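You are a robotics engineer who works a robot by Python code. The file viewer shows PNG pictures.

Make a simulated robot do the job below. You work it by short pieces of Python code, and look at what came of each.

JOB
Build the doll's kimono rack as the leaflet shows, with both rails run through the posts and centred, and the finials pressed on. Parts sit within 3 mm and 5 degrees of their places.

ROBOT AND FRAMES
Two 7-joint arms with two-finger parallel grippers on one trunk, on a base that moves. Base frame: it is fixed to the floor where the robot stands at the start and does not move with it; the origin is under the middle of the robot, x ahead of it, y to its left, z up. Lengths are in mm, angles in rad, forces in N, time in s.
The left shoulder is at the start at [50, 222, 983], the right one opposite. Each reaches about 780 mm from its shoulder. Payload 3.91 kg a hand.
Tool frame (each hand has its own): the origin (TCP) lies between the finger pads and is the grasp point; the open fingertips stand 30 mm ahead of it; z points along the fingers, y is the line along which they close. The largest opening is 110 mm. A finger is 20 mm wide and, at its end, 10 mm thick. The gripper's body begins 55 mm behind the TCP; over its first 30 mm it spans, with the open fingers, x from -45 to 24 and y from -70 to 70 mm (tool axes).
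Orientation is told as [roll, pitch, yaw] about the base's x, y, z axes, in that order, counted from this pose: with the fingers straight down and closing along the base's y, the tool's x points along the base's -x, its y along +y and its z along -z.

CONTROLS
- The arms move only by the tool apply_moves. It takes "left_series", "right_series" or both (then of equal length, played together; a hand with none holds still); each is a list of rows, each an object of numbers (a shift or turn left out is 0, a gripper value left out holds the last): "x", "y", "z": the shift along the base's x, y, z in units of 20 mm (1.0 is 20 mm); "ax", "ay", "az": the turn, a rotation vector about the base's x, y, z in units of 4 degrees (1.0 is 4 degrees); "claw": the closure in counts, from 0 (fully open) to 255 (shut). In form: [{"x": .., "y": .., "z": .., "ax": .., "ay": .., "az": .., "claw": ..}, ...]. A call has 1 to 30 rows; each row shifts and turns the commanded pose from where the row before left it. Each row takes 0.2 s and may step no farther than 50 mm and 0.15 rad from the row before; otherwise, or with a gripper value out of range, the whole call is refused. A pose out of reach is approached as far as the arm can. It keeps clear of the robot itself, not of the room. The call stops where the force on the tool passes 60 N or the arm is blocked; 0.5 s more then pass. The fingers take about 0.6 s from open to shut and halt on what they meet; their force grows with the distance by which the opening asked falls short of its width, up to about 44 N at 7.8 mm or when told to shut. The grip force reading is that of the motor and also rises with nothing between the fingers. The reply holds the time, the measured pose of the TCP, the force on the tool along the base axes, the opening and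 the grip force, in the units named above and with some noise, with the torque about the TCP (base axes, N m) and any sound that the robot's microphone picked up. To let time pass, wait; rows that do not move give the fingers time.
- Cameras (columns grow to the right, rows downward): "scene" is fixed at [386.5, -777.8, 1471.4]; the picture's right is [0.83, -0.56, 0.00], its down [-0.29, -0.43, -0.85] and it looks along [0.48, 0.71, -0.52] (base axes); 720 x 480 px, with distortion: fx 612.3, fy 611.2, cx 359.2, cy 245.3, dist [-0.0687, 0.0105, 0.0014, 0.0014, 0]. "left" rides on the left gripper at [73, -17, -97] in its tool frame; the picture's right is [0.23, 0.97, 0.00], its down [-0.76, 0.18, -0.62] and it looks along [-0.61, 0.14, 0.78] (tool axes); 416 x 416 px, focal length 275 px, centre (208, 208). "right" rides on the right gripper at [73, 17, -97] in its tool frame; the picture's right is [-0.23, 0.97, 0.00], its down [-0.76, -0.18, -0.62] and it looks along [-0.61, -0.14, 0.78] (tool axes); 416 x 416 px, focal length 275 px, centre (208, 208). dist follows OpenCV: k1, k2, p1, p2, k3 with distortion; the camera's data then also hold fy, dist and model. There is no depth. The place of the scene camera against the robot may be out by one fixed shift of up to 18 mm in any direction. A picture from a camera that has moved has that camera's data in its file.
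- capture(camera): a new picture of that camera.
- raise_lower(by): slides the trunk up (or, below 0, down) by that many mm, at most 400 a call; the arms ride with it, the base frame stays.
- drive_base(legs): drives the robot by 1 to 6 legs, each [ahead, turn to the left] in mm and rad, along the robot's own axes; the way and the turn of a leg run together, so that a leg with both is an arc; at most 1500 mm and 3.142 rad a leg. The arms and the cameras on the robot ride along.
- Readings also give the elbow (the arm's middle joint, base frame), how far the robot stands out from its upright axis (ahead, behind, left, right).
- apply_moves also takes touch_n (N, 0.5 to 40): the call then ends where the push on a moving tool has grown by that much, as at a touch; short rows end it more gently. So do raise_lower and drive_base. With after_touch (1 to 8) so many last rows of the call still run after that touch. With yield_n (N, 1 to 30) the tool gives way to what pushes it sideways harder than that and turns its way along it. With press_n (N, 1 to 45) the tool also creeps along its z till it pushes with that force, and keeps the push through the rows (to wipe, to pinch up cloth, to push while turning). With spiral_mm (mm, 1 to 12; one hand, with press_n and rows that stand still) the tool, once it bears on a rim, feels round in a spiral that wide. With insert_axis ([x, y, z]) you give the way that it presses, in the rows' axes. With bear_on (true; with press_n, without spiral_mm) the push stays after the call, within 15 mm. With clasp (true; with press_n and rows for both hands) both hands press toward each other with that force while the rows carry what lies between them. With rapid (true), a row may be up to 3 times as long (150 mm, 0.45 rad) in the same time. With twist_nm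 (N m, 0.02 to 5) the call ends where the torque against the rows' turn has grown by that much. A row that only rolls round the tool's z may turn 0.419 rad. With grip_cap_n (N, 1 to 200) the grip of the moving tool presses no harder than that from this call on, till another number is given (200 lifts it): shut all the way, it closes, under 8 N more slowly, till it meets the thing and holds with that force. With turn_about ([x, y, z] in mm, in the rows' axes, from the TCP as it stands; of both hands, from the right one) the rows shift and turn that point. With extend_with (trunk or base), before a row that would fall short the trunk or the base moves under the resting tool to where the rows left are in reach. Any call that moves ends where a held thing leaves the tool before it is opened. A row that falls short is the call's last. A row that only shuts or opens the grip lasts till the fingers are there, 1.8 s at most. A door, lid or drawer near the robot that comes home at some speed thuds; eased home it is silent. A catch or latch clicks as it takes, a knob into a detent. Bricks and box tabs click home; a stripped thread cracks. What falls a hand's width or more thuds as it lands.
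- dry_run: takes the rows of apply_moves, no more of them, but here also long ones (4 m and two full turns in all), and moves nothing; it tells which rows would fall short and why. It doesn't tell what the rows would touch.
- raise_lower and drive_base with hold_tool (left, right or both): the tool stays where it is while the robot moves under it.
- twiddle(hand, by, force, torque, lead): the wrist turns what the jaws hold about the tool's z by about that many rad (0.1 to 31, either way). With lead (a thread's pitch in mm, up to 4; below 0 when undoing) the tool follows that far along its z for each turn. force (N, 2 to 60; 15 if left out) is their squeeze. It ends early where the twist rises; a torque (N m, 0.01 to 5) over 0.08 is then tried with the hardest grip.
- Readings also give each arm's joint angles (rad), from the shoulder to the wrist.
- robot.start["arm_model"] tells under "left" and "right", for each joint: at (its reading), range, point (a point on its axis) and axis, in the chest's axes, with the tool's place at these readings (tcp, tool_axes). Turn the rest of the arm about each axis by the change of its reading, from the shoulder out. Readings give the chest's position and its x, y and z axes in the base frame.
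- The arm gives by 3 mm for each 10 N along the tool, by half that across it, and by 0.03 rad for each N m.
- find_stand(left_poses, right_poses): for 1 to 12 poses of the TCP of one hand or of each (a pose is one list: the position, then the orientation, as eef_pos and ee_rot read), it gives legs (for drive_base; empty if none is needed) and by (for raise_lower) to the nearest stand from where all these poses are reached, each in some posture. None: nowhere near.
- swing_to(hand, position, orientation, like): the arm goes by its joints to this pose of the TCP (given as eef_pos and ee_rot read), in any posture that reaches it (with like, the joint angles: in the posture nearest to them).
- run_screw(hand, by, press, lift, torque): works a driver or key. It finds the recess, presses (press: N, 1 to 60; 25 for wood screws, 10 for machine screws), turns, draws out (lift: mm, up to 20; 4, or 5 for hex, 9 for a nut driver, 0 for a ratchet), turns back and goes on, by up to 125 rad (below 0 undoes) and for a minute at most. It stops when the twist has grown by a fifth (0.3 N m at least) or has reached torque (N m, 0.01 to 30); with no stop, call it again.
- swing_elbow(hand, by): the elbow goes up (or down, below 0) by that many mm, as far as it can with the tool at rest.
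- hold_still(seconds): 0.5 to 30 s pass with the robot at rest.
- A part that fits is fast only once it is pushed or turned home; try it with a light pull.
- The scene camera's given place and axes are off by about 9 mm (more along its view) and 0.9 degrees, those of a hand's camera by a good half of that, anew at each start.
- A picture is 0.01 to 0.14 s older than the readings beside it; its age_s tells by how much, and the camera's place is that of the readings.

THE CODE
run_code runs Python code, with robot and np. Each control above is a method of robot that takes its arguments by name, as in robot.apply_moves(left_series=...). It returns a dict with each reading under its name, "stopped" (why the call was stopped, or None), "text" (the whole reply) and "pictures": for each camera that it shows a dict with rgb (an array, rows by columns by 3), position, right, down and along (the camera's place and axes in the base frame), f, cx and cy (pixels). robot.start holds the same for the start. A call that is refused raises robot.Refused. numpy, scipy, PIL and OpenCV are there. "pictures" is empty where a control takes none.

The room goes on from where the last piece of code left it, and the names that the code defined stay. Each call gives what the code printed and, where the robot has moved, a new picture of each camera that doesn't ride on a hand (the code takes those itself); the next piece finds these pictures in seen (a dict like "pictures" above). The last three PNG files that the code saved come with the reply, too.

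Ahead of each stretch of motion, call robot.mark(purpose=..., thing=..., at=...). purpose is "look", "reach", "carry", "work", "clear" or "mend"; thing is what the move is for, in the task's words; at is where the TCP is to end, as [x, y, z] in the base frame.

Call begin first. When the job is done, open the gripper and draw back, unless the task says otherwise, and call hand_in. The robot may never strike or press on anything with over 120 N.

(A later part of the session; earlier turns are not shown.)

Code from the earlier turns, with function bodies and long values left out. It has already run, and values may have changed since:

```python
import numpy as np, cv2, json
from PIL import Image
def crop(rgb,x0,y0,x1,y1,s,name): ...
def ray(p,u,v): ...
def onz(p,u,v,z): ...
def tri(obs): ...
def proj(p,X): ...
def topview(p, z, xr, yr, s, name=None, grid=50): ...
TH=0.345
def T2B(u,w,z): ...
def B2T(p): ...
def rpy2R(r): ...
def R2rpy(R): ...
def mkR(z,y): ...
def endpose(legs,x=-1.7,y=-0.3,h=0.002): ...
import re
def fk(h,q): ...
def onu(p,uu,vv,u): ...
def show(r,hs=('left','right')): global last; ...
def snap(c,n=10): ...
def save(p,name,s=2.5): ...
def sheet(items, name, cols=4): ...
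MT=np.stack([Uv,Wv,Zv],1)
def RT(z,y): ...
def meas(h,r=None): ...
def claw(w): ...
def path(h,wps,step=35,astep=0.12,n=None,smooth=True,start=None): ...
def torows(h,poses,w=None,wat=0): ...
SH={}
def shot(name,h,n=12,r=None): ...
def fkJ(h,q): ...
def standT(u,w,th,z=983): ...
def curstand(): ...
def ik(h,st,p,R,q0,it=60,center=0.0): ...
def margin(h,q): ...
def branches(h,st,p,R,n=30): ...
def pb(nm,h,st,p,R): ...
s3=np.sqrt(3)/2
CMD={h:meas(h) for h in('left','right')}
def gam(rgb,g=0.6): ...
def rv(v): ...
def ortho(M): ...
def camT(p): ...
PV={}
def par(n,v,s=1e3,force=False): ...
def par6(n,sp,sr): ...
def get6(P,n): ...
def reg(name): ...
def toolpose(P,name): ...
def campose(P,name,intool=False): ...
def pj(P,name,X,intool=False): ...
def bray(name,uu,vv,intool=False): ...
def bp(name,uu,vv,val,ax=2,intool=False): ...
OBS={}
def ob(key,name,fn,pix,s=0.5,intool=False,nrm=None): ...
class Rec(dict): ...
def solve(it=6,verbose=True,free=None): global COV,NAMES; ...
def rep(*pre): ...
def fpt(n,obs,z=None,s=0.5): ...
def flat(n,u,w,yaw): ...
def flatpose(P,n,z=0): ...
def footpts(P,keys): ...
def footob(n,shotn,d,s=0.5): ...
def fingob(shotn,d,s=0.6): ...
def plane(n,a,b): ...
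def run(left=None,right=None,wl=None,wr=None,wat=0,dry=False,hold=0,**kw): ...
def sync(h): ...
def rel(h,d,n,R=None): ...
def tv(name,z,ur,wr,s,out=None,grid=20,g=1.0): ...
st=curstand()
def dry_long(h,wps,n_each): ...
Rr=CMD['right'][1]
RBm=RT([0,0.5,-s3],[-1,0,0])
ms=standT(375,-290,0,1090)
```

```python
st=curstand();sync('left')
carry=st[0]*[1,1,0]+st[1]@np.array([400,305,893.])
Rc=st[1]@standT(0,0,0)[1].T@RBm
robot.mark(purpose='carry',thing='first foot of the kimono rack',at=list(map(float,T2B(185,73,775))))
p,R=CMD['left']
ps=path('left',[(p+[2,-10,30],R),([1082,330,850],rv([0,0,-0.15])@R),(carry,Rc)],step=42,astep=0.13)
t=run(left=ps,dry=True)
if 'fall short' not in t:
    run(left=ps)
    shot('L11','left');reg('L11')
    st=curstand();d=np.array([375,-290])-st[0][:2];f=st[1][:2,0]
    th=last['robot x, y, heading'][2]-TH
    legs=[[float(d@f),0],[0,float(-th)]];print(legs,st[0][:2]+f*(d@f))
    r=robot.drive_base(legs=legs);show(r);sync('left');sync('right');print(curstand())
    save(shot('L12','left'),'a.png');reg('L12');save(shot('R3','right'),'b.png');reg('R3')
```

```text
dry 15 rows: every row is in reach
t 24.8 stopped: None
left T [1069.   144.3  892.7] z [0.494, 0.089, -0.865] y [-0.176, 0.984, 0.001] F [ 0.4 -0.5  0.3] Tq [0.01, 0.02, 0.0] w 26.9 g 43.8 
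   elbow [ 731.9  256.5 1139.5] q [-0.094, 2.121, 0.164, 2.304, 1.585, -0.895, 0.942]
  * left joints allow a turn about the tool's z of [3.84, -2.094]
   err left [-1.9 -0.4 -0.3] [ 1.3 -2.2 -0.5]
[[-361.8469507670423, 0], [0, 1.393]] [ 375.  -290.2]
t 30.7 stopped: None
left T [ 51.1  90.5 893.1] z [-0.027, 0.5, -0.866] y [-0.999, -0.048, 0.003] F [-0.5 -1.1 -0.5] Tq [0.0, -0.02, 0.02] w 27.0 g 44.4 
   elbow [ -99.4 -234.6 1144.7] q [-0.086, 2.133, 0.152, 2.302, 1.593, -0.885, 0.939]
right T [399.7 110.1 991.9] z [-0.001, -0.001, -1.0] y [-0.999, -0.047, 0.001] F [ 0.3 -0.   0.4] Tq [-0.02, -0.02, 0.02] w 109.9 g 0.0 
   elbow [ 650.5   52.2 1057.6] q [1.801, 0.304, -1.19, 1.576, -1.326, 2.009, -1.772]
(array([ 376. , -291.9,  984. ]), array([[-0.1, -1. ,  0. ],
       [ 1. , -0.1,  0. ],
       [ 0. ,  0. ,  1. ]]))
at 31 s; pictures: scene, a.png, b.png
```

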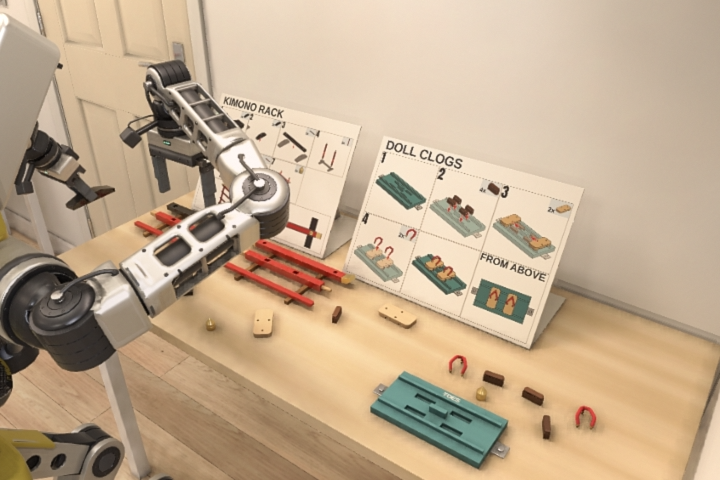

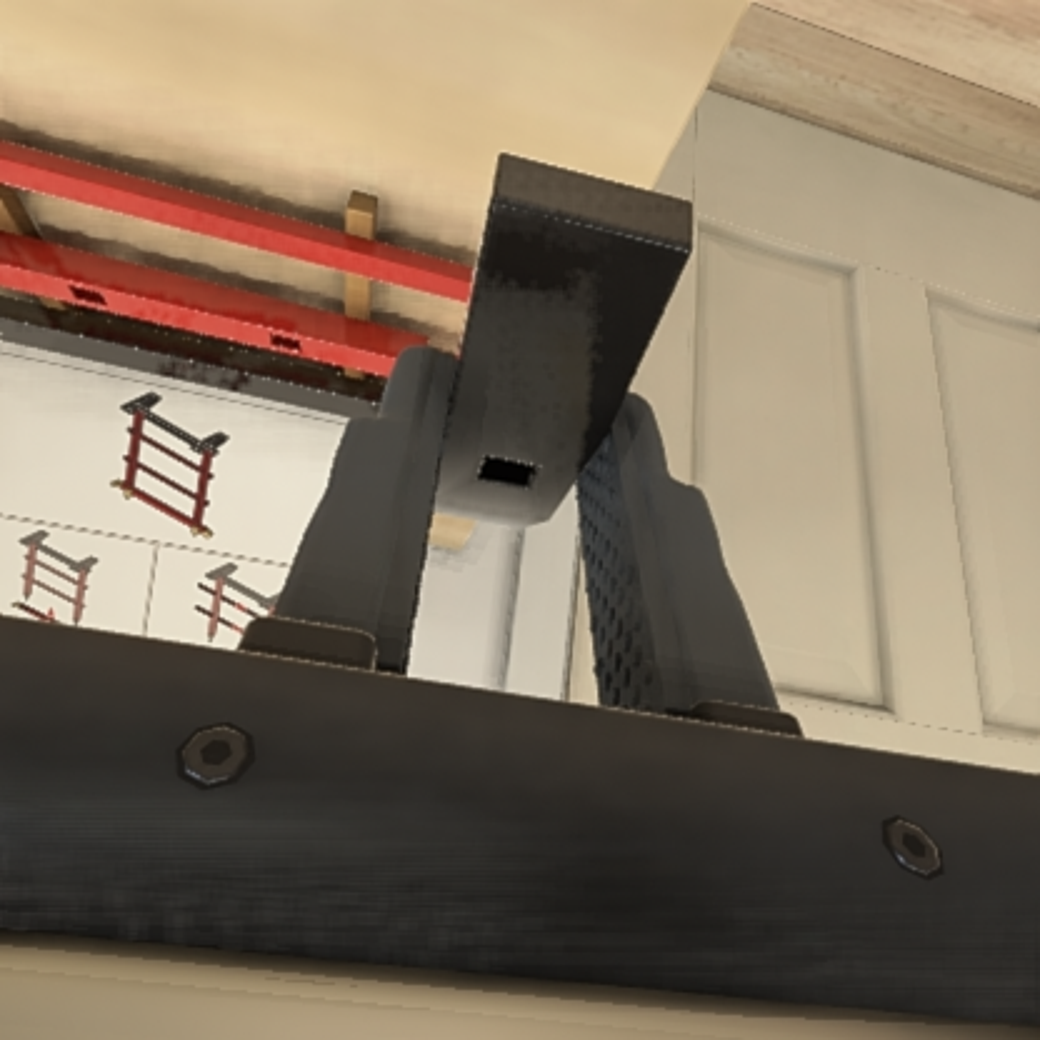

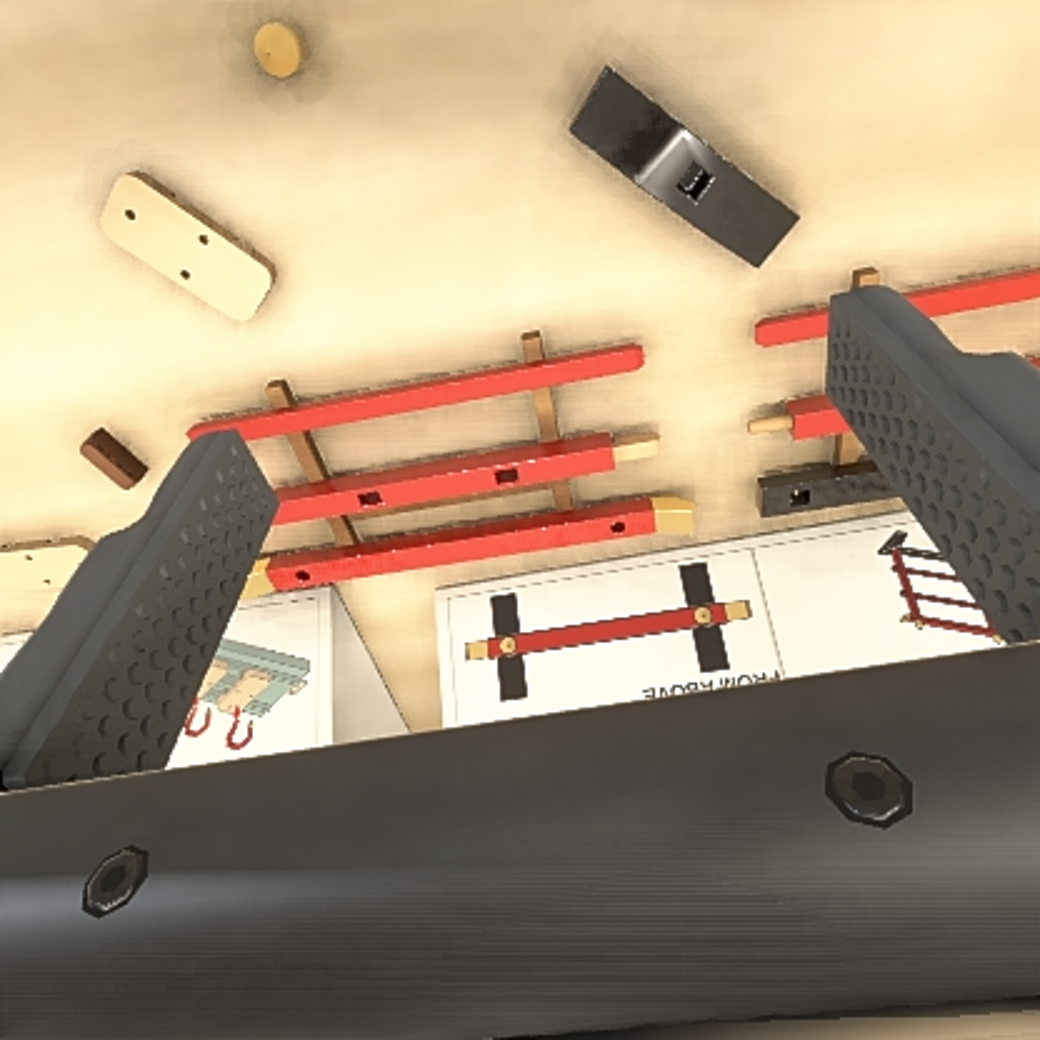

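```python
st=curstand();st2=(st[0]+[0,0,105],st[1])
q0=np.array(last['left_joint angles']);Bp=np.array([185,76,825.])
q1,e1,p1=ik('left',st2,Bp,RBm,[1.2,1.0,-1.6,2.3,0.7,-1.4,1.4],it=100)
print(np.round(q1,2),e1,p1[3]);pth=np.array([st2[1]@fkJ('left',q0+(q1-q0)*a)[0]+st2[0] for a in np.linspace(0,1,9)]);print(pth)
if e1<1 and pth[:,2].min()>815 and pth[:,1].max()<140:
    robot.mark(purpose='carry',thing='first foot of the kimono rack',at=list(map(float,T2B(185,73,775))))
    r=robot.raise_lower(by=105);show(r,());sync('left');sync('right')
    shot('L13','left');reg('L13');shot('R4','right');reg('R4')
    r=robot.swing_to(hand='left',position=list(map(float,T2B(*Bp))),orientation=list(map(float,R2rpy(MT@RBm))),like=list(map(float,q1)));show(r)
    CMD['left']=(Bp,RBm);sync('right')
    save(shot('L14','left'),'a.png');reg('L14');save(shot('R5','right'),'b.png');reg('R5')
```

```text
[ 1.2  1.  -1.6  2.4  0.7 -1.4  1.4] 0.006384505270667807 [ -91.7  -95.1 1020.4]
[[ 51.1  88.4 998.8]
 [ 12.8  75.4 974.6]
 [ -2.1  64.6 941.6]
 [  5.   59.4 906.2]
 [ 29.9  59.9 874.4]
 [ 66.7  64.  850. ]
 [108.8  69.  834.3]
 [150.   73.  826.5]
 [185.   76.  825. ]]
t 32.5 stopped: None
t 35.9 stopped: None
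left T [184.7  75.1 824.7] z [-0.001, 0.501, -0.865] y [-1.0, -0.001, 0.001] F [ 0.5 -0.1 -0.3] Tq [0.0, 0.03, -0.03] w 27.1 g 44.5 
   elbow [ -90.3  -96.6 1014.4] q [1.14, 0.972, -1.538, 2.377, 0.651, -1.426, 1.414]
right T [ 399.8  112.2 1098.2] z [-0.001, 0.001, -1.0] y [-0.999, -0.05, 0.001] F [-0.4  0.4 -0.2] Tq [-0.03, -0.01, 0.0] w 109.9 g 0.1 
   elbow [ 651.    52.2 1162.7] q [1.803, 0.304, -1.189, 1.573, -1.325, 2.011, -1.773]
at 36 s; pictures: scene, a.png, b.png
```

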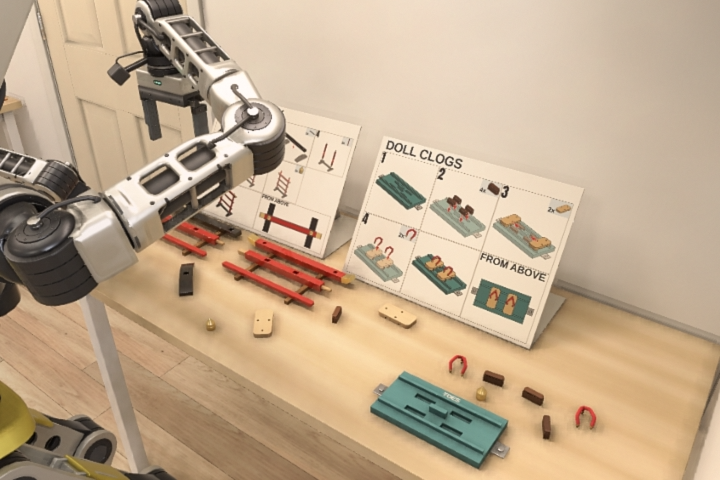

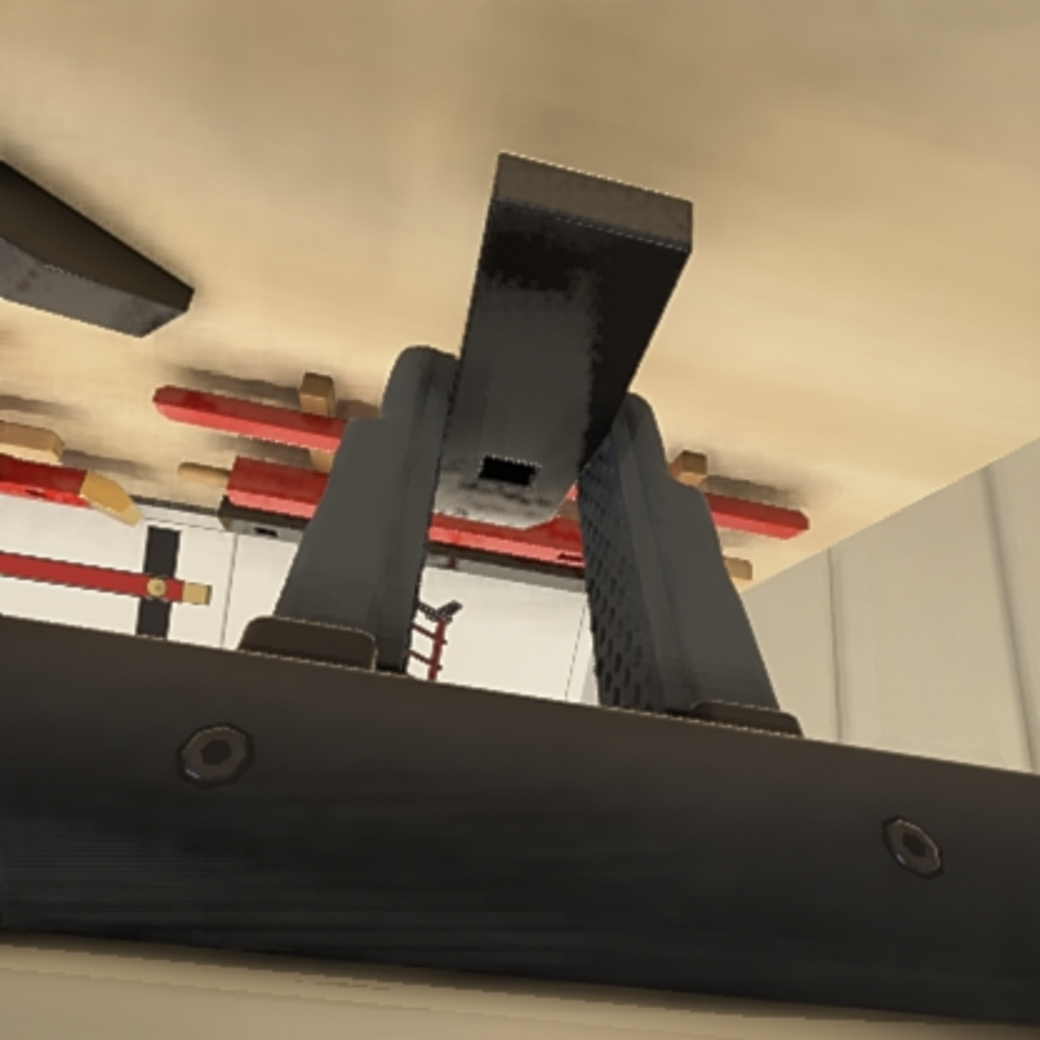

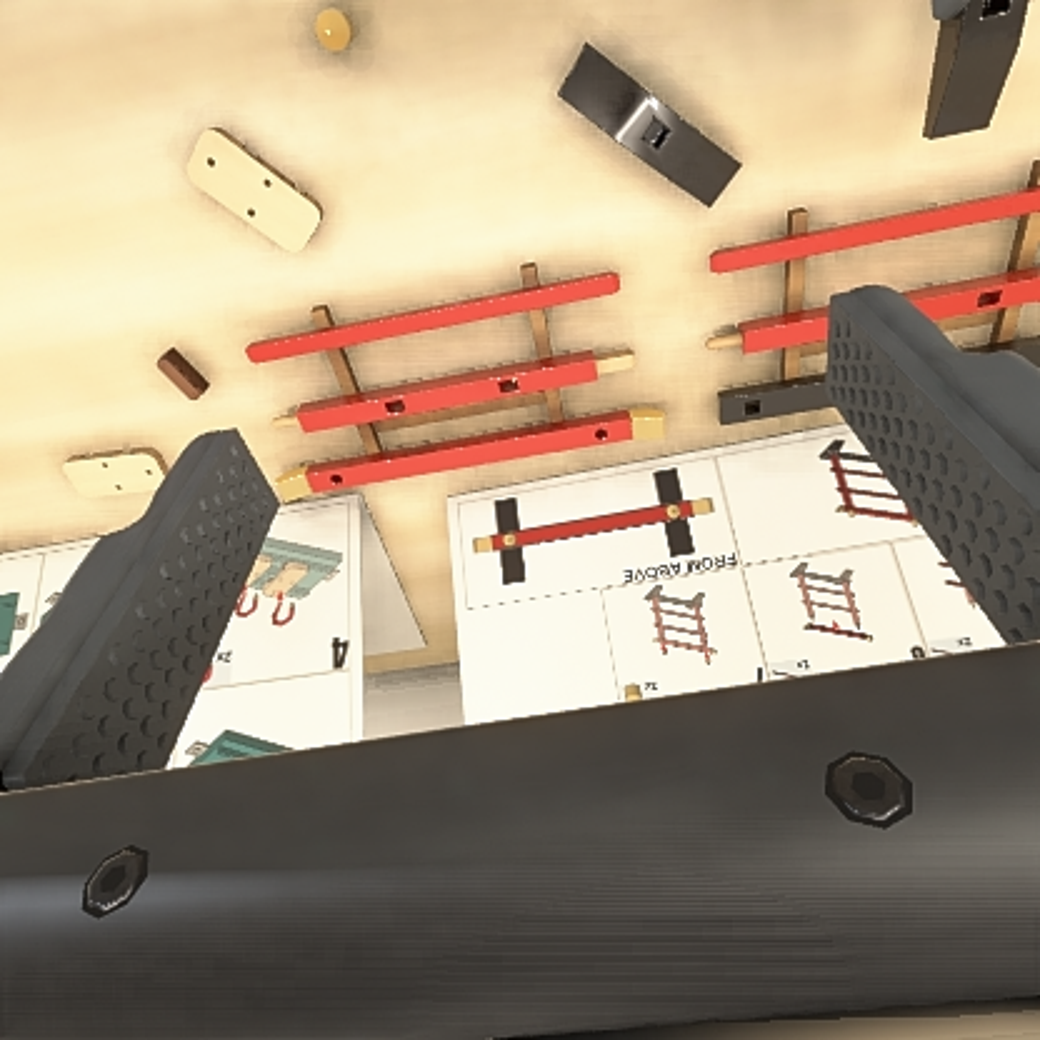

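```python
R3=SH['R3'];L14=SH['L14'];L12=SH['L12'];R5=SH['R5']
sheet([(L14['rgb'],95,180,45,7),(L14['rgb'],295,205,45,7),(L14['rgb'],30,185,45,7),(R3['rgb'],245,175,45,7),(R3['rgb'],315,165,45,7),(L12['rgb'],130,110,45,7)],'a.png',3)
# leaflet, rectified
def leaf(name,s=3):
    us=np.arange(80,510,1/s);vs=np.arange(310,0,-1/s);V,Ug=np.meshgrid(vs,us,indexing='ij')
    X=np.stack([Ug.ravel(),(356+V*0.478+(Ug-300)*0.02).ravel(),(746+V*0.878).ravel()],1);uv=pj(PV,name,X).astype(np.float32)
    return cv2.remap(SH[name]['rgb'],uv[:,0].reshape(V.shape),uv[:,1].reshape(V.shape),cv2.INTER_CUBIC)
Image.fromarray(np.vstack([leaf('L13')[200:],leaf('R5')[350:]])).save('b.png')
```

```text
at 36 s; pictures: a.png, b.png
```

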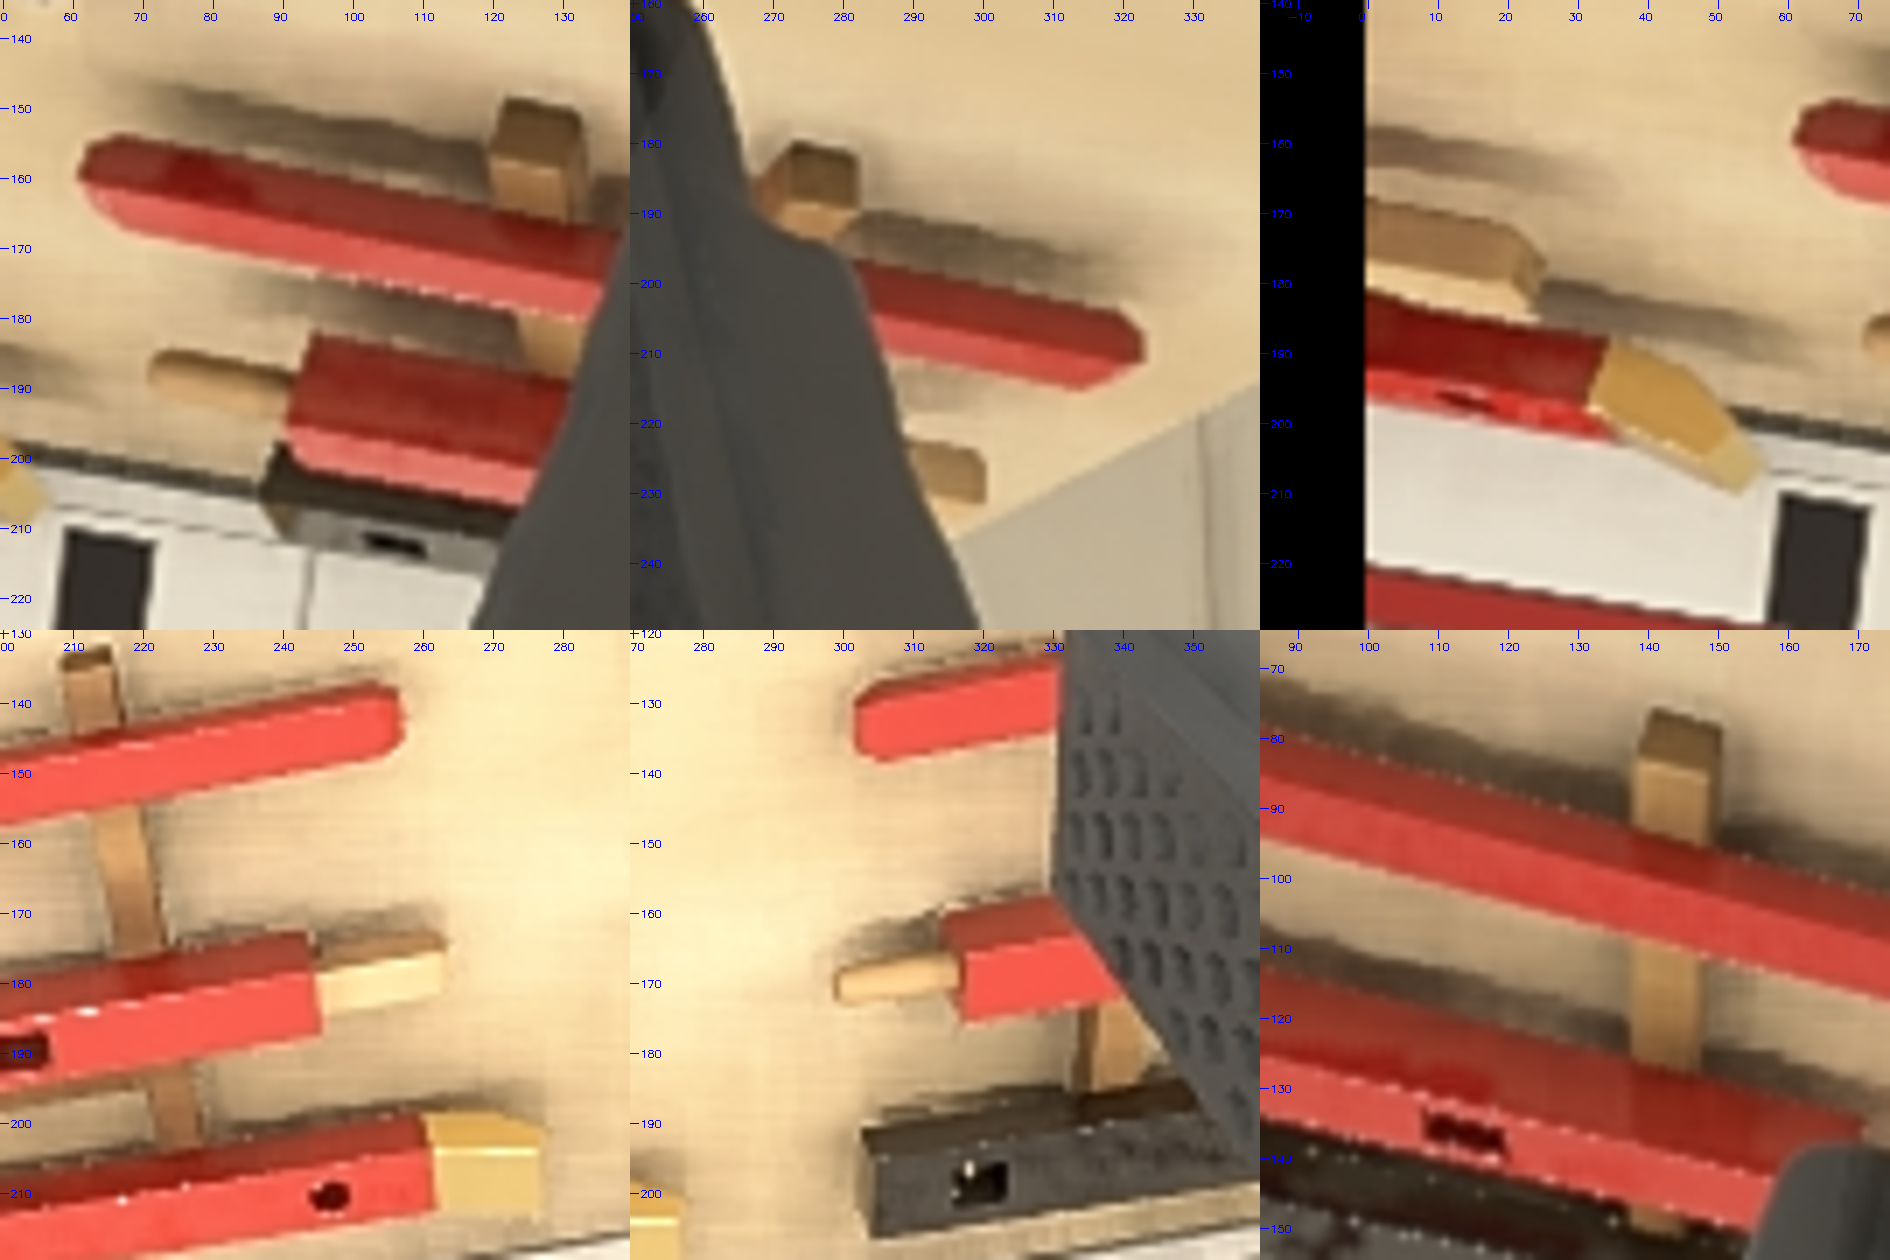

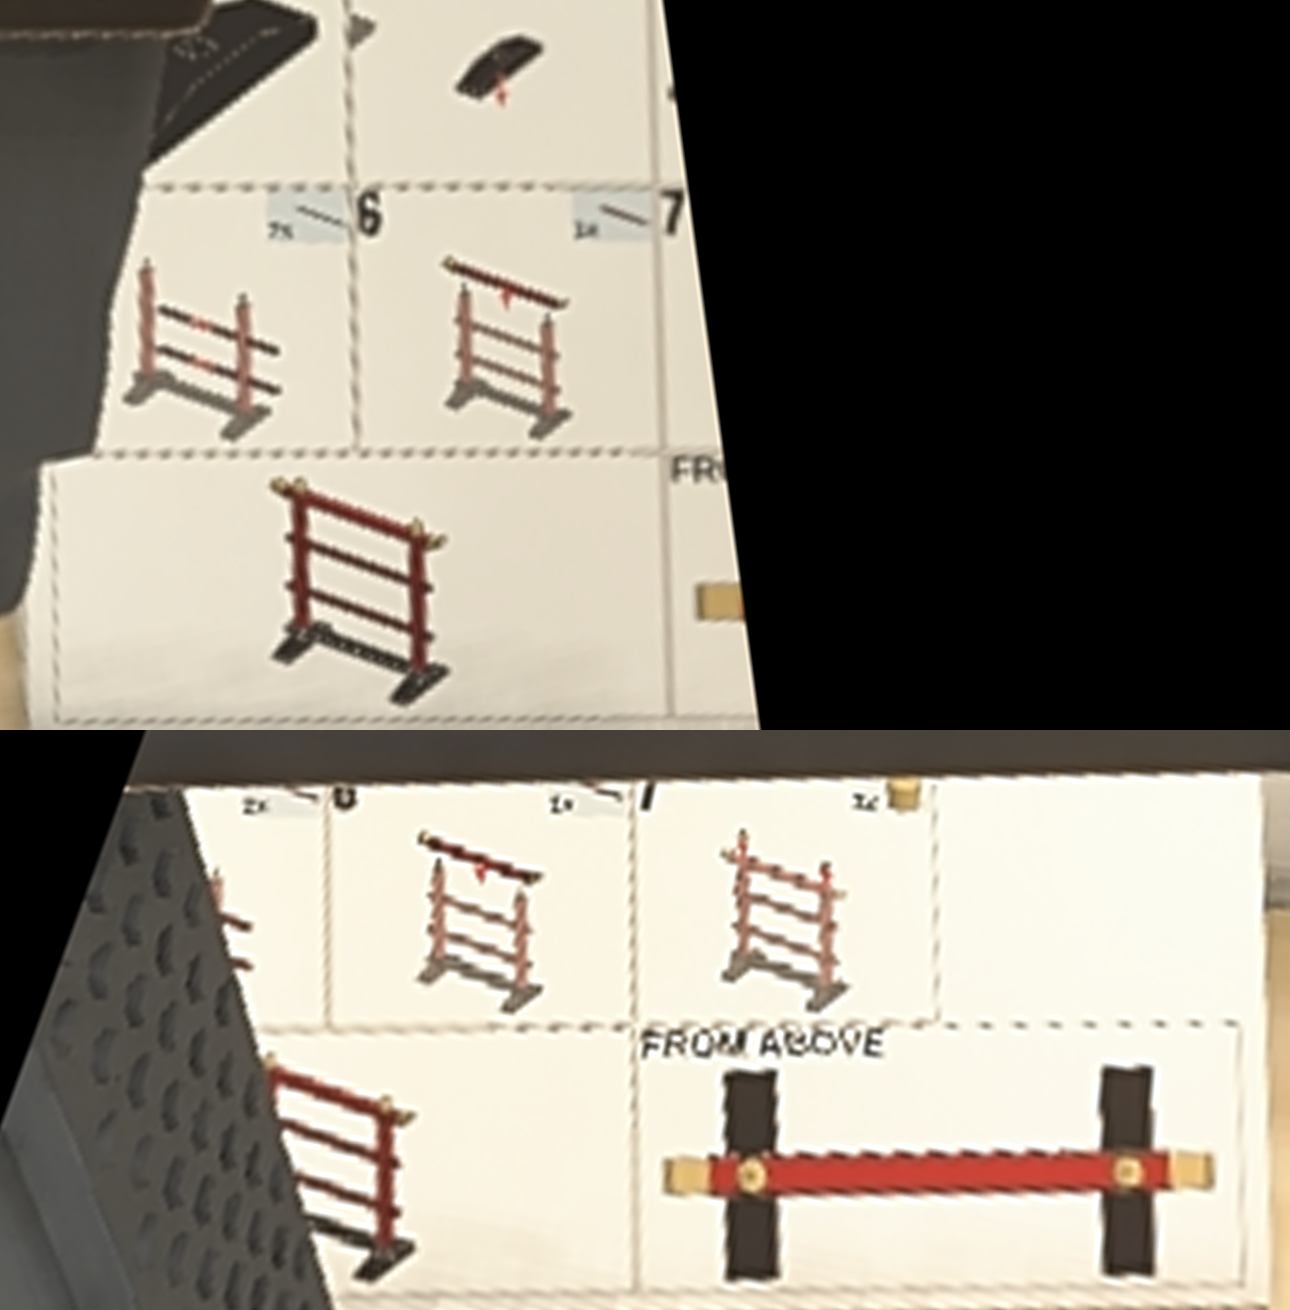

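```python
from scipy.spatial import ConvexHull
from scipy.ndimage import map_coordinates
class MB:
    def __init__(s): s.V=[];s.E=[];s.S=[]
    def ring(s,pts,edges=True):
        i=len(s.V);s.V+=list(pts);ix=list(range(i,i+len(pts)))
        if edges: s.E+=[(ix[k],ix[(k+1)%len(ix)]) for k in range(len(ix))]
        return ix
    def loft(s,rings,re=None,le=True):
        ixs=[s.ring(r,True if re is None else re[k]) for k,r in enumerate(rings)]
        if le:
            for a,b in zip(ixs[:-1],ixs[1:]): s.E+=list(zip(a,b))
        s.S.append(sum(ixs,[]));return ixs
def rx(x,y,z0,z1): return [(x,-y,z0),(x,y,z0),(x,y,z1),(x,-y,z1)]
def rz(cx,cy,a,b,z): return [(cx-a,cy-b,z),(cx+a,cy-b,z),(cx+a,cy+b,z),(cx-a,cy+b,z)]
for n,v in {'S':200,'tie.L':240,'tie.W':22,'tie.H':16,'tie.hh':5.5,'post.L':210,'post.s':9,'post.tl':28,'post.ts':4.8,'post.dl':26,'post.dr':3.5,'post.h1':60,'post.h2':140,'post.ha':6.6,'post.hb':4.6,
            'rail.L':244,'rail.a':6,'rail.b':4,'rail.cl':4,'rail.ca':1.8,'beam.L':244,'beam.W':20,'beam.H':14,'beam.r':4.5,'rest.h':8}.items(): par(n,v,3)
def m_foot(P):
    m=MB();L,W,he,H,Lt,hh=[P['foot.'+k] for k in('L','W','he','H','Lt','hh')]
    pr=[(-L/2,0),(L/2,0),(L/2,he),(Lt/2,H),(-Lt/2,H),(-L/2,he)]
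    a,b=m.loft([[(sx*W/2,y,z) for y,z in pr] for sx in(-1,1)],le=False);m.E+=[(a[k],b[k]) for k in(0,1,2,5)]
    m.ring(rz(0,0,hh-0.5,hh-0.5,H-0.5));return m
def m_tie(P):
    m=MB();L,W,H,hh=[P['tie.'+k] for k in('L','W','H','hh')];m.loft([rx(-L/2,W/2,0,H),rx(L/2,W/2,0,H)])
    for sx in(-1,1): m.ring(rz(sx*P['S']/2,0,hh,hh,H-0.5))
    return m
def m_post(P):
    m=MB();L,s_,tl,ts,dl,dr,h1,h2,ha,hb=[P['post.'+k] for k in('L','s','tl','ts','dl','dr','h1','h2','ha','hb')]
    m.loft([rx(0,s_,-s_,s_),rx(L,s_,-s_,s_)]);m.loft([rx(-tl,ts-1.2,-ts+1.2,ts-1.2),rx(-tl+2.5,ts,-ts,ts),rx(0,ts,-ts,ts)],re=[True,False,False])
    an=np.arange(12)*np.pi/6;m.cyl=[(m.ring([(L+1,0,0),(L+dl-2,0,0)],False),'post.dr')]
    m.loft([[(x,r*np.cos(a),r*np.sin(a)) for a in an] for x,r in((L,dr-0.3),(L+dl,dr-0.8))],re=[False,False],le=False)
    for x in(h1,h2):
        for sz in(-1,1): m.ring(rz(x,0,ha,hb,sz*(s_-0.4)))
    return m
def m_rail(P):
    m=MB();L,a,b,cl,ca=[P['rail.'+k] for k in('L','a','b','cl','ca')]
    m.loft([rx(-L/2,a-ca,-b+ca,b-ca),rx(-L/2+cl,a,-b,b),rx(L/2-cl,a,-b,b),rx(L/2,a-ca,-b+ca,b-ca)],re=[True,False,False,True]);return m
def m_beam(P):
    m=MB();L,W,H,r=[P['beam.'+k] for k in('L','W','H','r')];m.loft([rx(-L/2,W/2,0,H),rx(L/2,W/2,0,H)])
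    an=np.arange(8)*np.pi/4
    for sx in(-1,1):
        m.loft([rx(sx*L/2,W/2,0,H),rx(sx*(L/2+24),W/2,H-2,H+9)],re=[False,False],le=False)
        m.ring([(sx*P['S']/2+r*np.cos(a),r*np.sin(a),H-0.3) for a in an])
    return m
MOD=dict(foot=m_foot,tie=m_tie,post=m_post,rail=m_rail,beam=m_beam)
INST={}  # name: (model, posefn(P)->(t,R), held_by or None)
def inst_flat(n,mod,u,w,yaw,zfn):
    flat(n,u,w,yaw);INST[n]=(mod,lambda P:(np.array([P[n+'.u'],P[n+'.w'],zfn(P)]),rv([0,0,P[n+'.yaw']])),None)
def inst_free(n,mod,t,R,sp=5,sr=0.05,held=None):
    t=np.array(t,float);R=np.array(R)
    for k,s_ in zip('xyz',np.broadcast_to(sp,3)): par(n+'.'+k,0,s_,force=True)
    for k,s_ in zip('xyz',np.broadcast_to(sr,3)): par(n+'.r'+k,0,s_,force=True)
    def f(P): d,D=get6(P,n);return t+d,D@R
    INST[n]=(mod,f,held)
def ipose(P,n,shotn=None):
    mod,f,held=INST[n];t,R=f(P)
    if held and shotn:
        if SH[shotn]['cam']==held: a,A=toolpose(P,shotn)
        else: a,A=toolpose(P,SH[shotn]['other'])
        return a+A@t,A@R
    return t,R
def iverts(P,n,shotn):
    m=MOD[INST[n][0]](P);t,R=ipose(P,n,shotn);return np.array(m.V)@R.T+t,m
def gripsolids(t,R,wd):
    out=[]
    for sy in(-1,1):
        V=[(x,sy*(wd/2+y),z) for x in(-11,11) for y,z in((0.3,27),(11,27),(0.3,-56),(27,-56),(19,5))];out.append(np.array(V)@R.T+t)
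    return out
def occl(c,X,solids,tol=0.8):
    d=X-c;L=np.linalg.norm(d,axis=1);d=d/L[:,None];hit=np.zeros(len(X),bool)
    for eq in solids:
        n,o=eq[:,:3],eq[:,3]+0.15;den=d@n.T;num=-(n@c+o)[None,:]
        with np.errstate(divide='ignore',invalid='ignore'): t=num/den
        t0=np.where(den<0,t,0).max(1);t1=np.minimum(np.where(den>0,t,1e9).min(1),L-1.6)
        hit|=t1-t0>tol*0.1
    return hit
def samples(shotn,insts,sp=3.5):
    p=SH[shotn];c,C=campose(PV,shotn);sol=[];data={}
    for n in insts:
        V,m=iverts(PV,n,shotn);data[n]=(V,m);sol+=[ConvexHull(V[ix]).equations for ix in m.S]
    gs=[]
    if p['cam']!='scene':
        gs=gripsolids(*toolpose(PV,shotn),p['reading'][p['cam']+'_gripper_width'])
    for h in('left','right'):
        if h!=p['cam'] and 'reading' in p:
            t,R=meas(h,p['reading']);gs+=gripsolids(t,R,p['reading'][h+'_gripper_width'])
            gs.append(np.array([(x,y,z) for x in(-35,35) for y in(-72,72) for z in(-54,-230)])@R.T+t);gs.append(np.array([(x,y,z) for x in(20,98) for y in(-35,35) for z in(-80,-140)])@R.T+t)
    sol+=[ConvexHull(g).equations for g in gs];out={};H,W=p['rgb'].shape[:2]
    for n,(V,m) in data.items():
        E=[(i,j,0) for i,j in m.E]
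        for (i,j),rn in getattr(m,'cyl',[]): E+=[(i,j,1),(i,j,-1)]
        I=[];
        for k,(i,j,sg) in enumerate(E):
            if min((V[i]-c)@C[:,2],(V[j]-c)@C[:,2])<15:
                ts=np.linspace(0.02,0.98,40)
            else:
                a,b=pj(PV,shotn,V[[i,j]]);l=np.linalg.norm(a-b)
                if l<2.5: continue
                N=int(np.clip(l/sp,1,40));mg=min(0.5,2/l);ts=np.linspace(mg,1-mg,N) if N>1 else [0.5]
            I+=[(i,j,t,k,sg) for t in ts]
        I=np.array(I);X=edgepts(PV,V,I,c,m);ok=(X-c)@C[:,2]>25;I=I[ok];X=X[ok]
        if not len(I): continue
        uv=pj(PV,shotn,X);dv=V[I[:,1].astype(int)]-V[I[:,0].astype(int)];tg=pj(PV,shotn,X+0.01*dv/np.linalg.norm(dv,axis=1)[:,None])-uv;tg/=np.linalg.norm(tg,axis=1)[:,None]
        ok=~occl(c,X,sol)&(uv[:,0]>3)&(uv[:,0]<W-4)&(uv[:,1]>3)&(uv[:,1]<H-4)
        if p['cam']=='left': ok&=uv[:,1]<242+uv[:,0]*64/416
        if p['cam']=='right': ok&=uv[:,1]<313-uv[:,0]*61/416
        out[n]=(I[ok],uv[ok],np.stack([-tg[ok,1],tg[ok,0]],1))
    return out
def edgepts(P,V,I,c,m):
    i=I[:,0].astype(int);j=I[:,1].astype(int);X=V[i]*(1-I[:,2:3])+V[j]*I[:,2:3];k=I[:,4]!=0
    if k.any():
        nn=np.cross(V[j[k]]-V[i[k]],X[k]-c);nn/=np.linalg.norm(nn,axis=1)[:,None];X[k]+=nn*I[k,4:5]*P[m.cyl[0][1]]
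    return X
SCN={}
def measure(shotn,insts=None,rng_=3.0,use=None,thr=5):
    if insts is not None: SCN[shotn]=(insts,use)
    insts,use=SCN[shotn];p=SH[shotn];sm=samples(shotn,insts)
    if 'g' not in p: p['g']=cv2.GaussianBlur((255*(np.clip(p['f32'],0,255)/255)**0.85).astype(np.float32),(0,0),0.6)
    alluv=np.concatenate([v[1] for v in sm.values()]);alln=np.concatenate([v[2] for v in sm.values()]);p['marks']=[]
    for n in insts: OBS.pop('e'+n+'@'+shotn,None)
    for n,(I,uv,nr) in sm.items():
        if (use and n not in use) or not len(I): continue
        ss=np.arange(-rng_-0.75,rng_+0.76,0.25);tg=np.stack([nr[:,1],-nr[:,0]],1);prof=0
        for o in(-1,0,1):
            Q=uv[:,None,:]+ss[None,:,None]*nr[:,None,:]+o*tg[:,None,:]
            prof=prof+np.stack([map_coordinates(p['g'][:,:,ch],[Q[...,1],Q[...,0]],order=3 if rng_<2.1 else 1,mode='nearest') for ch in range(3)],-1)/3
        G=np.linalg.norm(prof[:,4:]-prof[:,:-4],axis=2);s2=ss[2:-2];Gw=G*np.exp(-0.5*(s2/(1.2*rng_))**2)
        pk=np.zeros_like(G,bool);pk[:,1:-1]=(G[:,1:-1]>=G[:,:-2])&(G[:,1:-1]>G[:,2:]);k=np.clip(np.argmax(Gw*pk,1),1,G.shape[1]-2);r_=np.arange(len(k))
        a,b,c_=G[r_,k-1],G[r_,k],G[r_,k+1];off=s2[k]+0.25*0.5*(a-c_)/np.where(a-2*b+c_<-1e-6,a-2*b+c_,-1e9)
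        D=alluv[None]-uv[:,None];dn=np.abs((D*nr[:,None]).sum(2));dt=np.abs((D*tg[:,None]).sum(2));parl=np.abs(nr@alln.T)>0.8
        ok=pk[r_,k]&(b>thr)&~((dn>0.35)&(dn<2.4)&(dt<3)&parl).any(1)
        if ok.sum()<3: continue
        I2=I[ok];pix=uv[ok]+off[ok,None]*nr[ok];cnt=np.array([(I2[:,3]==e).sum() for e in I2[:,3]]);sg=0.3*np.sqrt(np.maximum(cnt/4,1))*np.sqrt(1+(12/b[ok])**2)
        def fn(P,n=n,I2=I2):
            V,m=iverts(P,n,shotn);return edgepts(P,V,I2,campose(P,shotn)[0],m)
        ob('e'+n,shotn,fn,pix,sg,nrm=nr[ok]);p['marks'].append(pix)
def overlay(shotn,box=None,s=3,g=0.8,insts=None):
    p=SH[shotn];x0,y0,x1,y1=box or (0,0,p['rgb'].shape[1],320 if p['cam']!='scene' else 480)
    im=np.array(Image.fromarray(gam(p['rgb'],g)).crop((x0,y0,x1,y1)).resize((int((x1-x0)*s),int((y1-y0)*s)),Image.BICUBIC))
    for n,(I,uv,nr) in samples(shotn,insts or SCN[shotn][0],sp=2.5).items():
        for a,b in uv: cv2.circle(im,(int((a-x0+.5)*s*4),int((b-y0+.5)*s*4)),4,(0,255,255),-1,cv2.LINE_AA,2)
    return im
def ovs(name,*a):
    ims=[overlay(*x) if isinstance(x,tuple) else overlay(x) for x in a];W=max(i.shape[1] for i in ims)
    Image.fromarray(np.vstack([np.pad(i,((0,0),(0,W-i.shape[1]),(0,0))) for i in ims])).save(name)
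zt=lambda P:P['zt'];zr=lambda P:P['zt']+P['rest.h']
PV['A0.u']=333;PV['A0.w']=127;PV['A0.yaw']=0.8
for n in('A0','B0','B1'): inst_flat(n,'foot',0,0,0,zt)
inst_flat('tie0','tie',177,307,0,zr);inst_flat('beam0','beam',481,310,0,zr)
inst_flat('pL0','post',71,258,0,lambda P:zr(P)+P['post.s']);inst_flat('pR0','post',377,260,0,lambda P:zr(P)+P['post.s'])
inst_flat('rL0','rail',181,206,0,lambda P:zr(P)+P['rail.b']);inst_flat('rR0','rail',483,207,0,lambda P:zr(P)+P['rail.b'])
t,R=toolpose(PV,'L10');inst_free('Bh','foot',R.T@(np.array([1078.8,477,744.7])-t),R.T,sp=(3,0.3,3),sr=(0.004,0.03,0.004),held='left')
REST=['A0','tie0','beam0','pL0','pR0','rL0','rR0']
for n in('R3','R4','L0','S'): SCN[n]=(REST,None)
for n in('L12','L13','L14'): SCN[n]=(REST+['Bh'],None)
ovs('a.png','R3','L14')
```

```text
at 36 s; pictures: a.png
```

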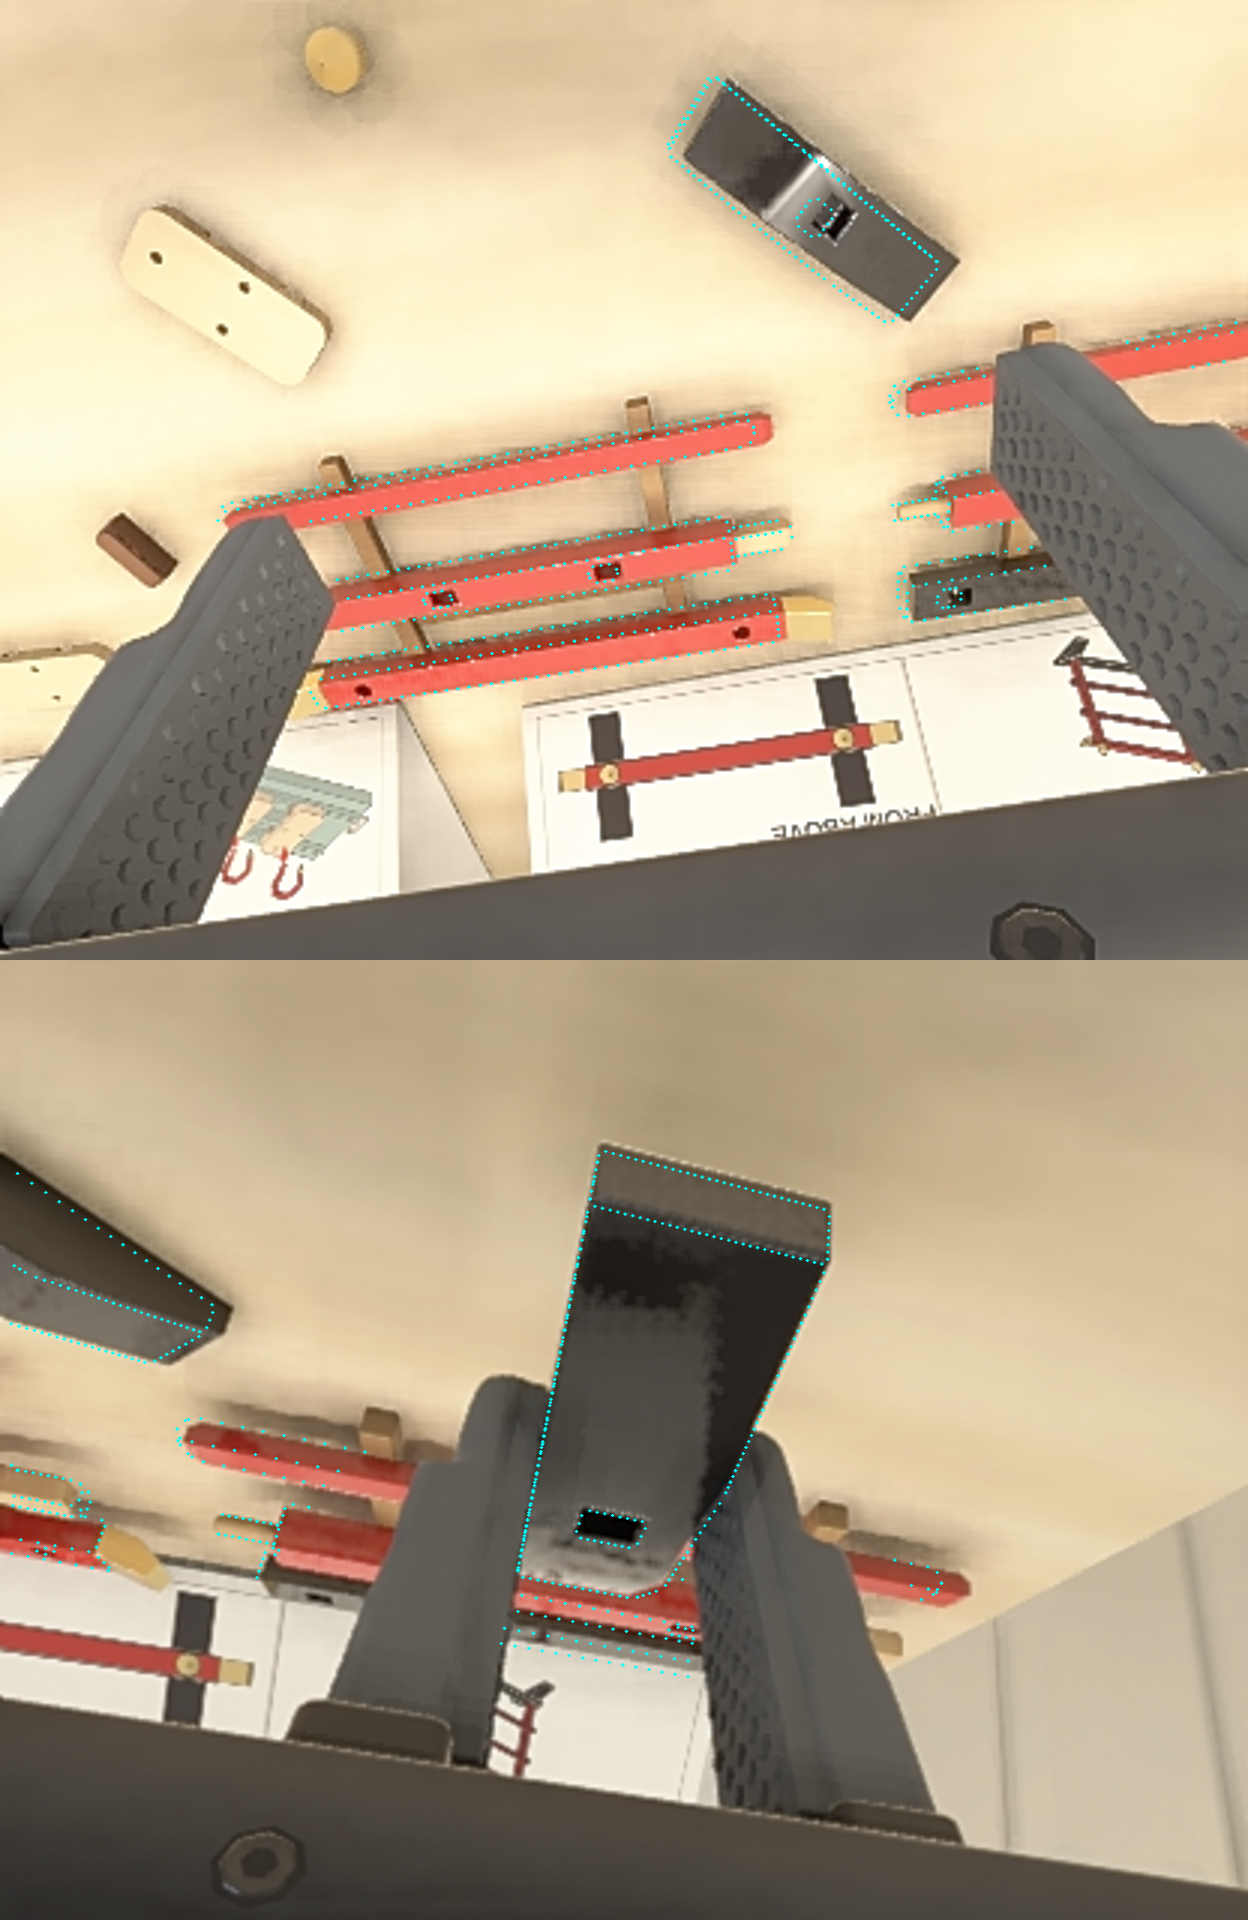

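```python
def lp(n,shotn,fn,pix,s=1.0,key='m'):
    def f(P): t,R=ipose(P,n,shotn);return np.atleast_2d(np.array(fn(P),float))@R.T+t
    ob(key+n,shotn,f,pix,s)
ph=lambda *k:(lambda P:[(P['post.h%d'%i],0,P['post.s']-0.4) for i in k])
bh=lambda *k:(lambda P:[(i*P['S']/2,0,P['beam.H']) for i in k])
th_=lambda *k:(lambda P:[(i*P['S']/2,0,P['tie.H']-0.5) for i in k])
rt=lambda *k:(lambda P:[(i*P['rail.L']/2,0,1) for i in k])
for k in list(OBS):
    if k.startswith(('ph1','ph2','th1')): OBS.pop(k)
footob('A0','R3',{('c',0,0):(277.5,72.8),('e',-1,-1):(242.5,26),('e',-1,1):(227.5,51.5),('e',1,-1):(319.3,86.5),('e',1,1):(303,106.5)},1)
footob('A0','R4',{('c',0,0):(262.3,53)},1)
lp('pR0','R3',ph(1,2),[(201.8,189.8),(146.8,198.8)]);lp('pR0','R4',ph(1,2),[(202.7,153.5),(157.5,162.3)])
lp('beam0','R3',bh(-1,1),[(246.6,210.2),(120.5,229.8)]);lp('beam0','R4',bh(-1,1),[(240,172.7),(134,191)]);lp('beam0','L14',bh(-1),[(14,196.5)])
lp('tie0','R3',th_(1),[(319.4,198.3)]);lp('tie0','R4',th_(1),[(300.3,162.3)]);lp('tie0','L14',th_(1),[(106,212.3)]);lp('tie0','L0',th_(-1),[(312.5,281)]);lp('tie0','S',th_(-1),[(175,205.4)])
lp('pL0','L12',ph(1,2),[(113.6,137),(34.7,117)]);lp('pL0','L0',ph(1,2),[(286.2,268.5),(244.4,271.2)]);lp('pL0','R4',ph(2),[(395,118.7)]);lp('pL0','S',ph(1,2),[(173,219),(195.2,228.2)])
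lp('rR0','R3',rt(-1),[(257,142)]);lp('rR0','R4',rt(-1,1),[(247.5,112.7),(98.3,140.3)])
lp('rL0','R3',rt(1),[(301.6,133)]);lp('rL0','R4',rt(1),[(283.5,104.3)]);lp('rL0','L14',rt(1,-1),[(61.5,160),(321.5,210)])
import time;t0=time.time()
solve(5)
for n,ins in (('L1',['B0']),('L2',['B0']),('L3',['B0']),('L4',['B1']),('L5',['B1']),('L6',['B1'])): SCN[n]=(ins,None)
SCN['S']=(REST+['B0'],None)
for rr in(3,2):
    for n in SCN: measure(n,rng_=rr)
    solve(4,verbose=rr==2);print(time.time()-t0)
rep('Eleft','Eright','Escene','zt','foot','S','tie','post','rail','beam','rest','A0','pL0','pR0','rL0','rR0','Bh','fin')
ovs('a.png','R3','L14')
```

```text
{'tab1@S': 1.7, 'mpL0@R4': 37.4}
1.8638207912445068
{'tab1@S': 4.1, 'tab2@S': 1.7, 'jigc@S': 1.3, 'B1@L4': 3.1, 'mpL0@R4': 38.0, 'etie0@R3': 1.6, 'epL0@R3': 2.6, 'erL0@R3': 2.2, 'etie0@R4': 1.4, 'epL0@R4': 1.7, 'erR0@R4': 1.3, 'etie0@L0': 1.9, 'etie0@S': 1.6, 'epL0@S': 2.0, 'epR0@S': 1.3, 'erL0@S': 1.3, 'epL0@L12': 1.5, 'erL0@L13': 1.6, 'ebeam0@L14': 2.8, 'epL0@L14': 1.6, 'epR0@L14': 3.1, 'erL0@L14': 1.5, 'eB0@L3': 1.5}
4.697359561920166
Eleft.rx=0.0040(0.0009)  Eleft.ry=-0.0003(0.0009)  Eleft.rz=-0.0058(0.0009)  Eleft.x=-4.98(0.41)  Eleft.y=2.17(0.20)  Eleft.z=7.49(0.89)
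Eright.rx=-0.0037(0.0012)  Eright.ry=-0.0091(0.0017)  Eright.rz=0.0073(0.0010)  Eright.x=-6.31(0.42)  Eright.y=-3.39(0.28)  Eright.z=10.83(1.02)
Escene.rx=0.0082(0.0015)  Escene.ry=-0.0030(0.0008)  Escene.rz=0.0022(0.0010)  Escene.x=-18.46(1.23)  Escene.y=2.84(1.62)  Escene.z=-3.40(1.86)
zt=739.79(0.85)
foot.H=19.73(0.06)  foot.L=110.57(0.21)  foot.Lt=37.27(0.48)  foot.W=27.18(0.05)  foot.he=8.59(0.04)  foot.hh=5.58(0.03)
S=199.65(0.36)
tie.H=14.54(0.14)  tie.L=242.18(0.30)  tie.W=22.44(0.20)  tie.hh=4.88(0.12)  tie0.u=172.86(0.39)  tie0.w=310.84(0.65)  tie0.yaw=0.0087(0.0016)
post.L=208.68(0.22)  post.dl=25.64(3.00)  post.dr=1.62(0.14)  post.h1=59.63(0.17)  post.h2=139.63(0.21)  post.ha=6.19(0.09)  post.hb=4.11(0.09)  post.s=9.32(0.04)  post.tl=25.89(0.26)  post.ts=4.81(0.06)
rail.L=250.15(0.50)  rail.a=6.26(0.06)  rail.b=5.41(0.06)  rail.ca=2.77(0.49)  rail.cl=3.65(0.41)
beam.H=15.48(0.18)  beam.L=244.00(0.35)  beam.W=18.13(0.26)  beam.r=4.50(3.00)  beam0.u=478.82(0.39)  beam0.w=313.21(0.62)  beam0.yaw=0.0092(0.0017)
rest.h=7.78(0.17)
A0.u=328.15(0.28)  A0.w=129.48(0.48)  A0.yaw=0.8235(0.0014)
pL0.u=70.49(0.39)  pL0.w=258.97(0.61)  pL0.yaw=-0.0045(0.0012)
pR0.u=376.86(0.33)  pR0.w=261.13(0.55)  pR0.yaw=0.0045(0.0012)
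rL0.u=173.47(0.35)  rL0.w=206.13(0.55)  rL0.yaw=0.0107(0.0012)
rR0.u=479.99(0.37)  rR0.w=208.99(0.51)  rR0.yaw=0.0026(0.0015)
Bh.rx=-0.0075(0.0018)  Bh.ry=0.0126(0.0012)  Bh.rz=-0.0024(0.0012)  Bh.x=1.41(0.38)  Bh.y=-0.28(0.12)  Bh.z=4.88(0.88)
fin.x=9.69(0.11)  fin.y=1.67(0.26)  fin.z=31.17(1.20)
at 36 s; pictures: a.png
```

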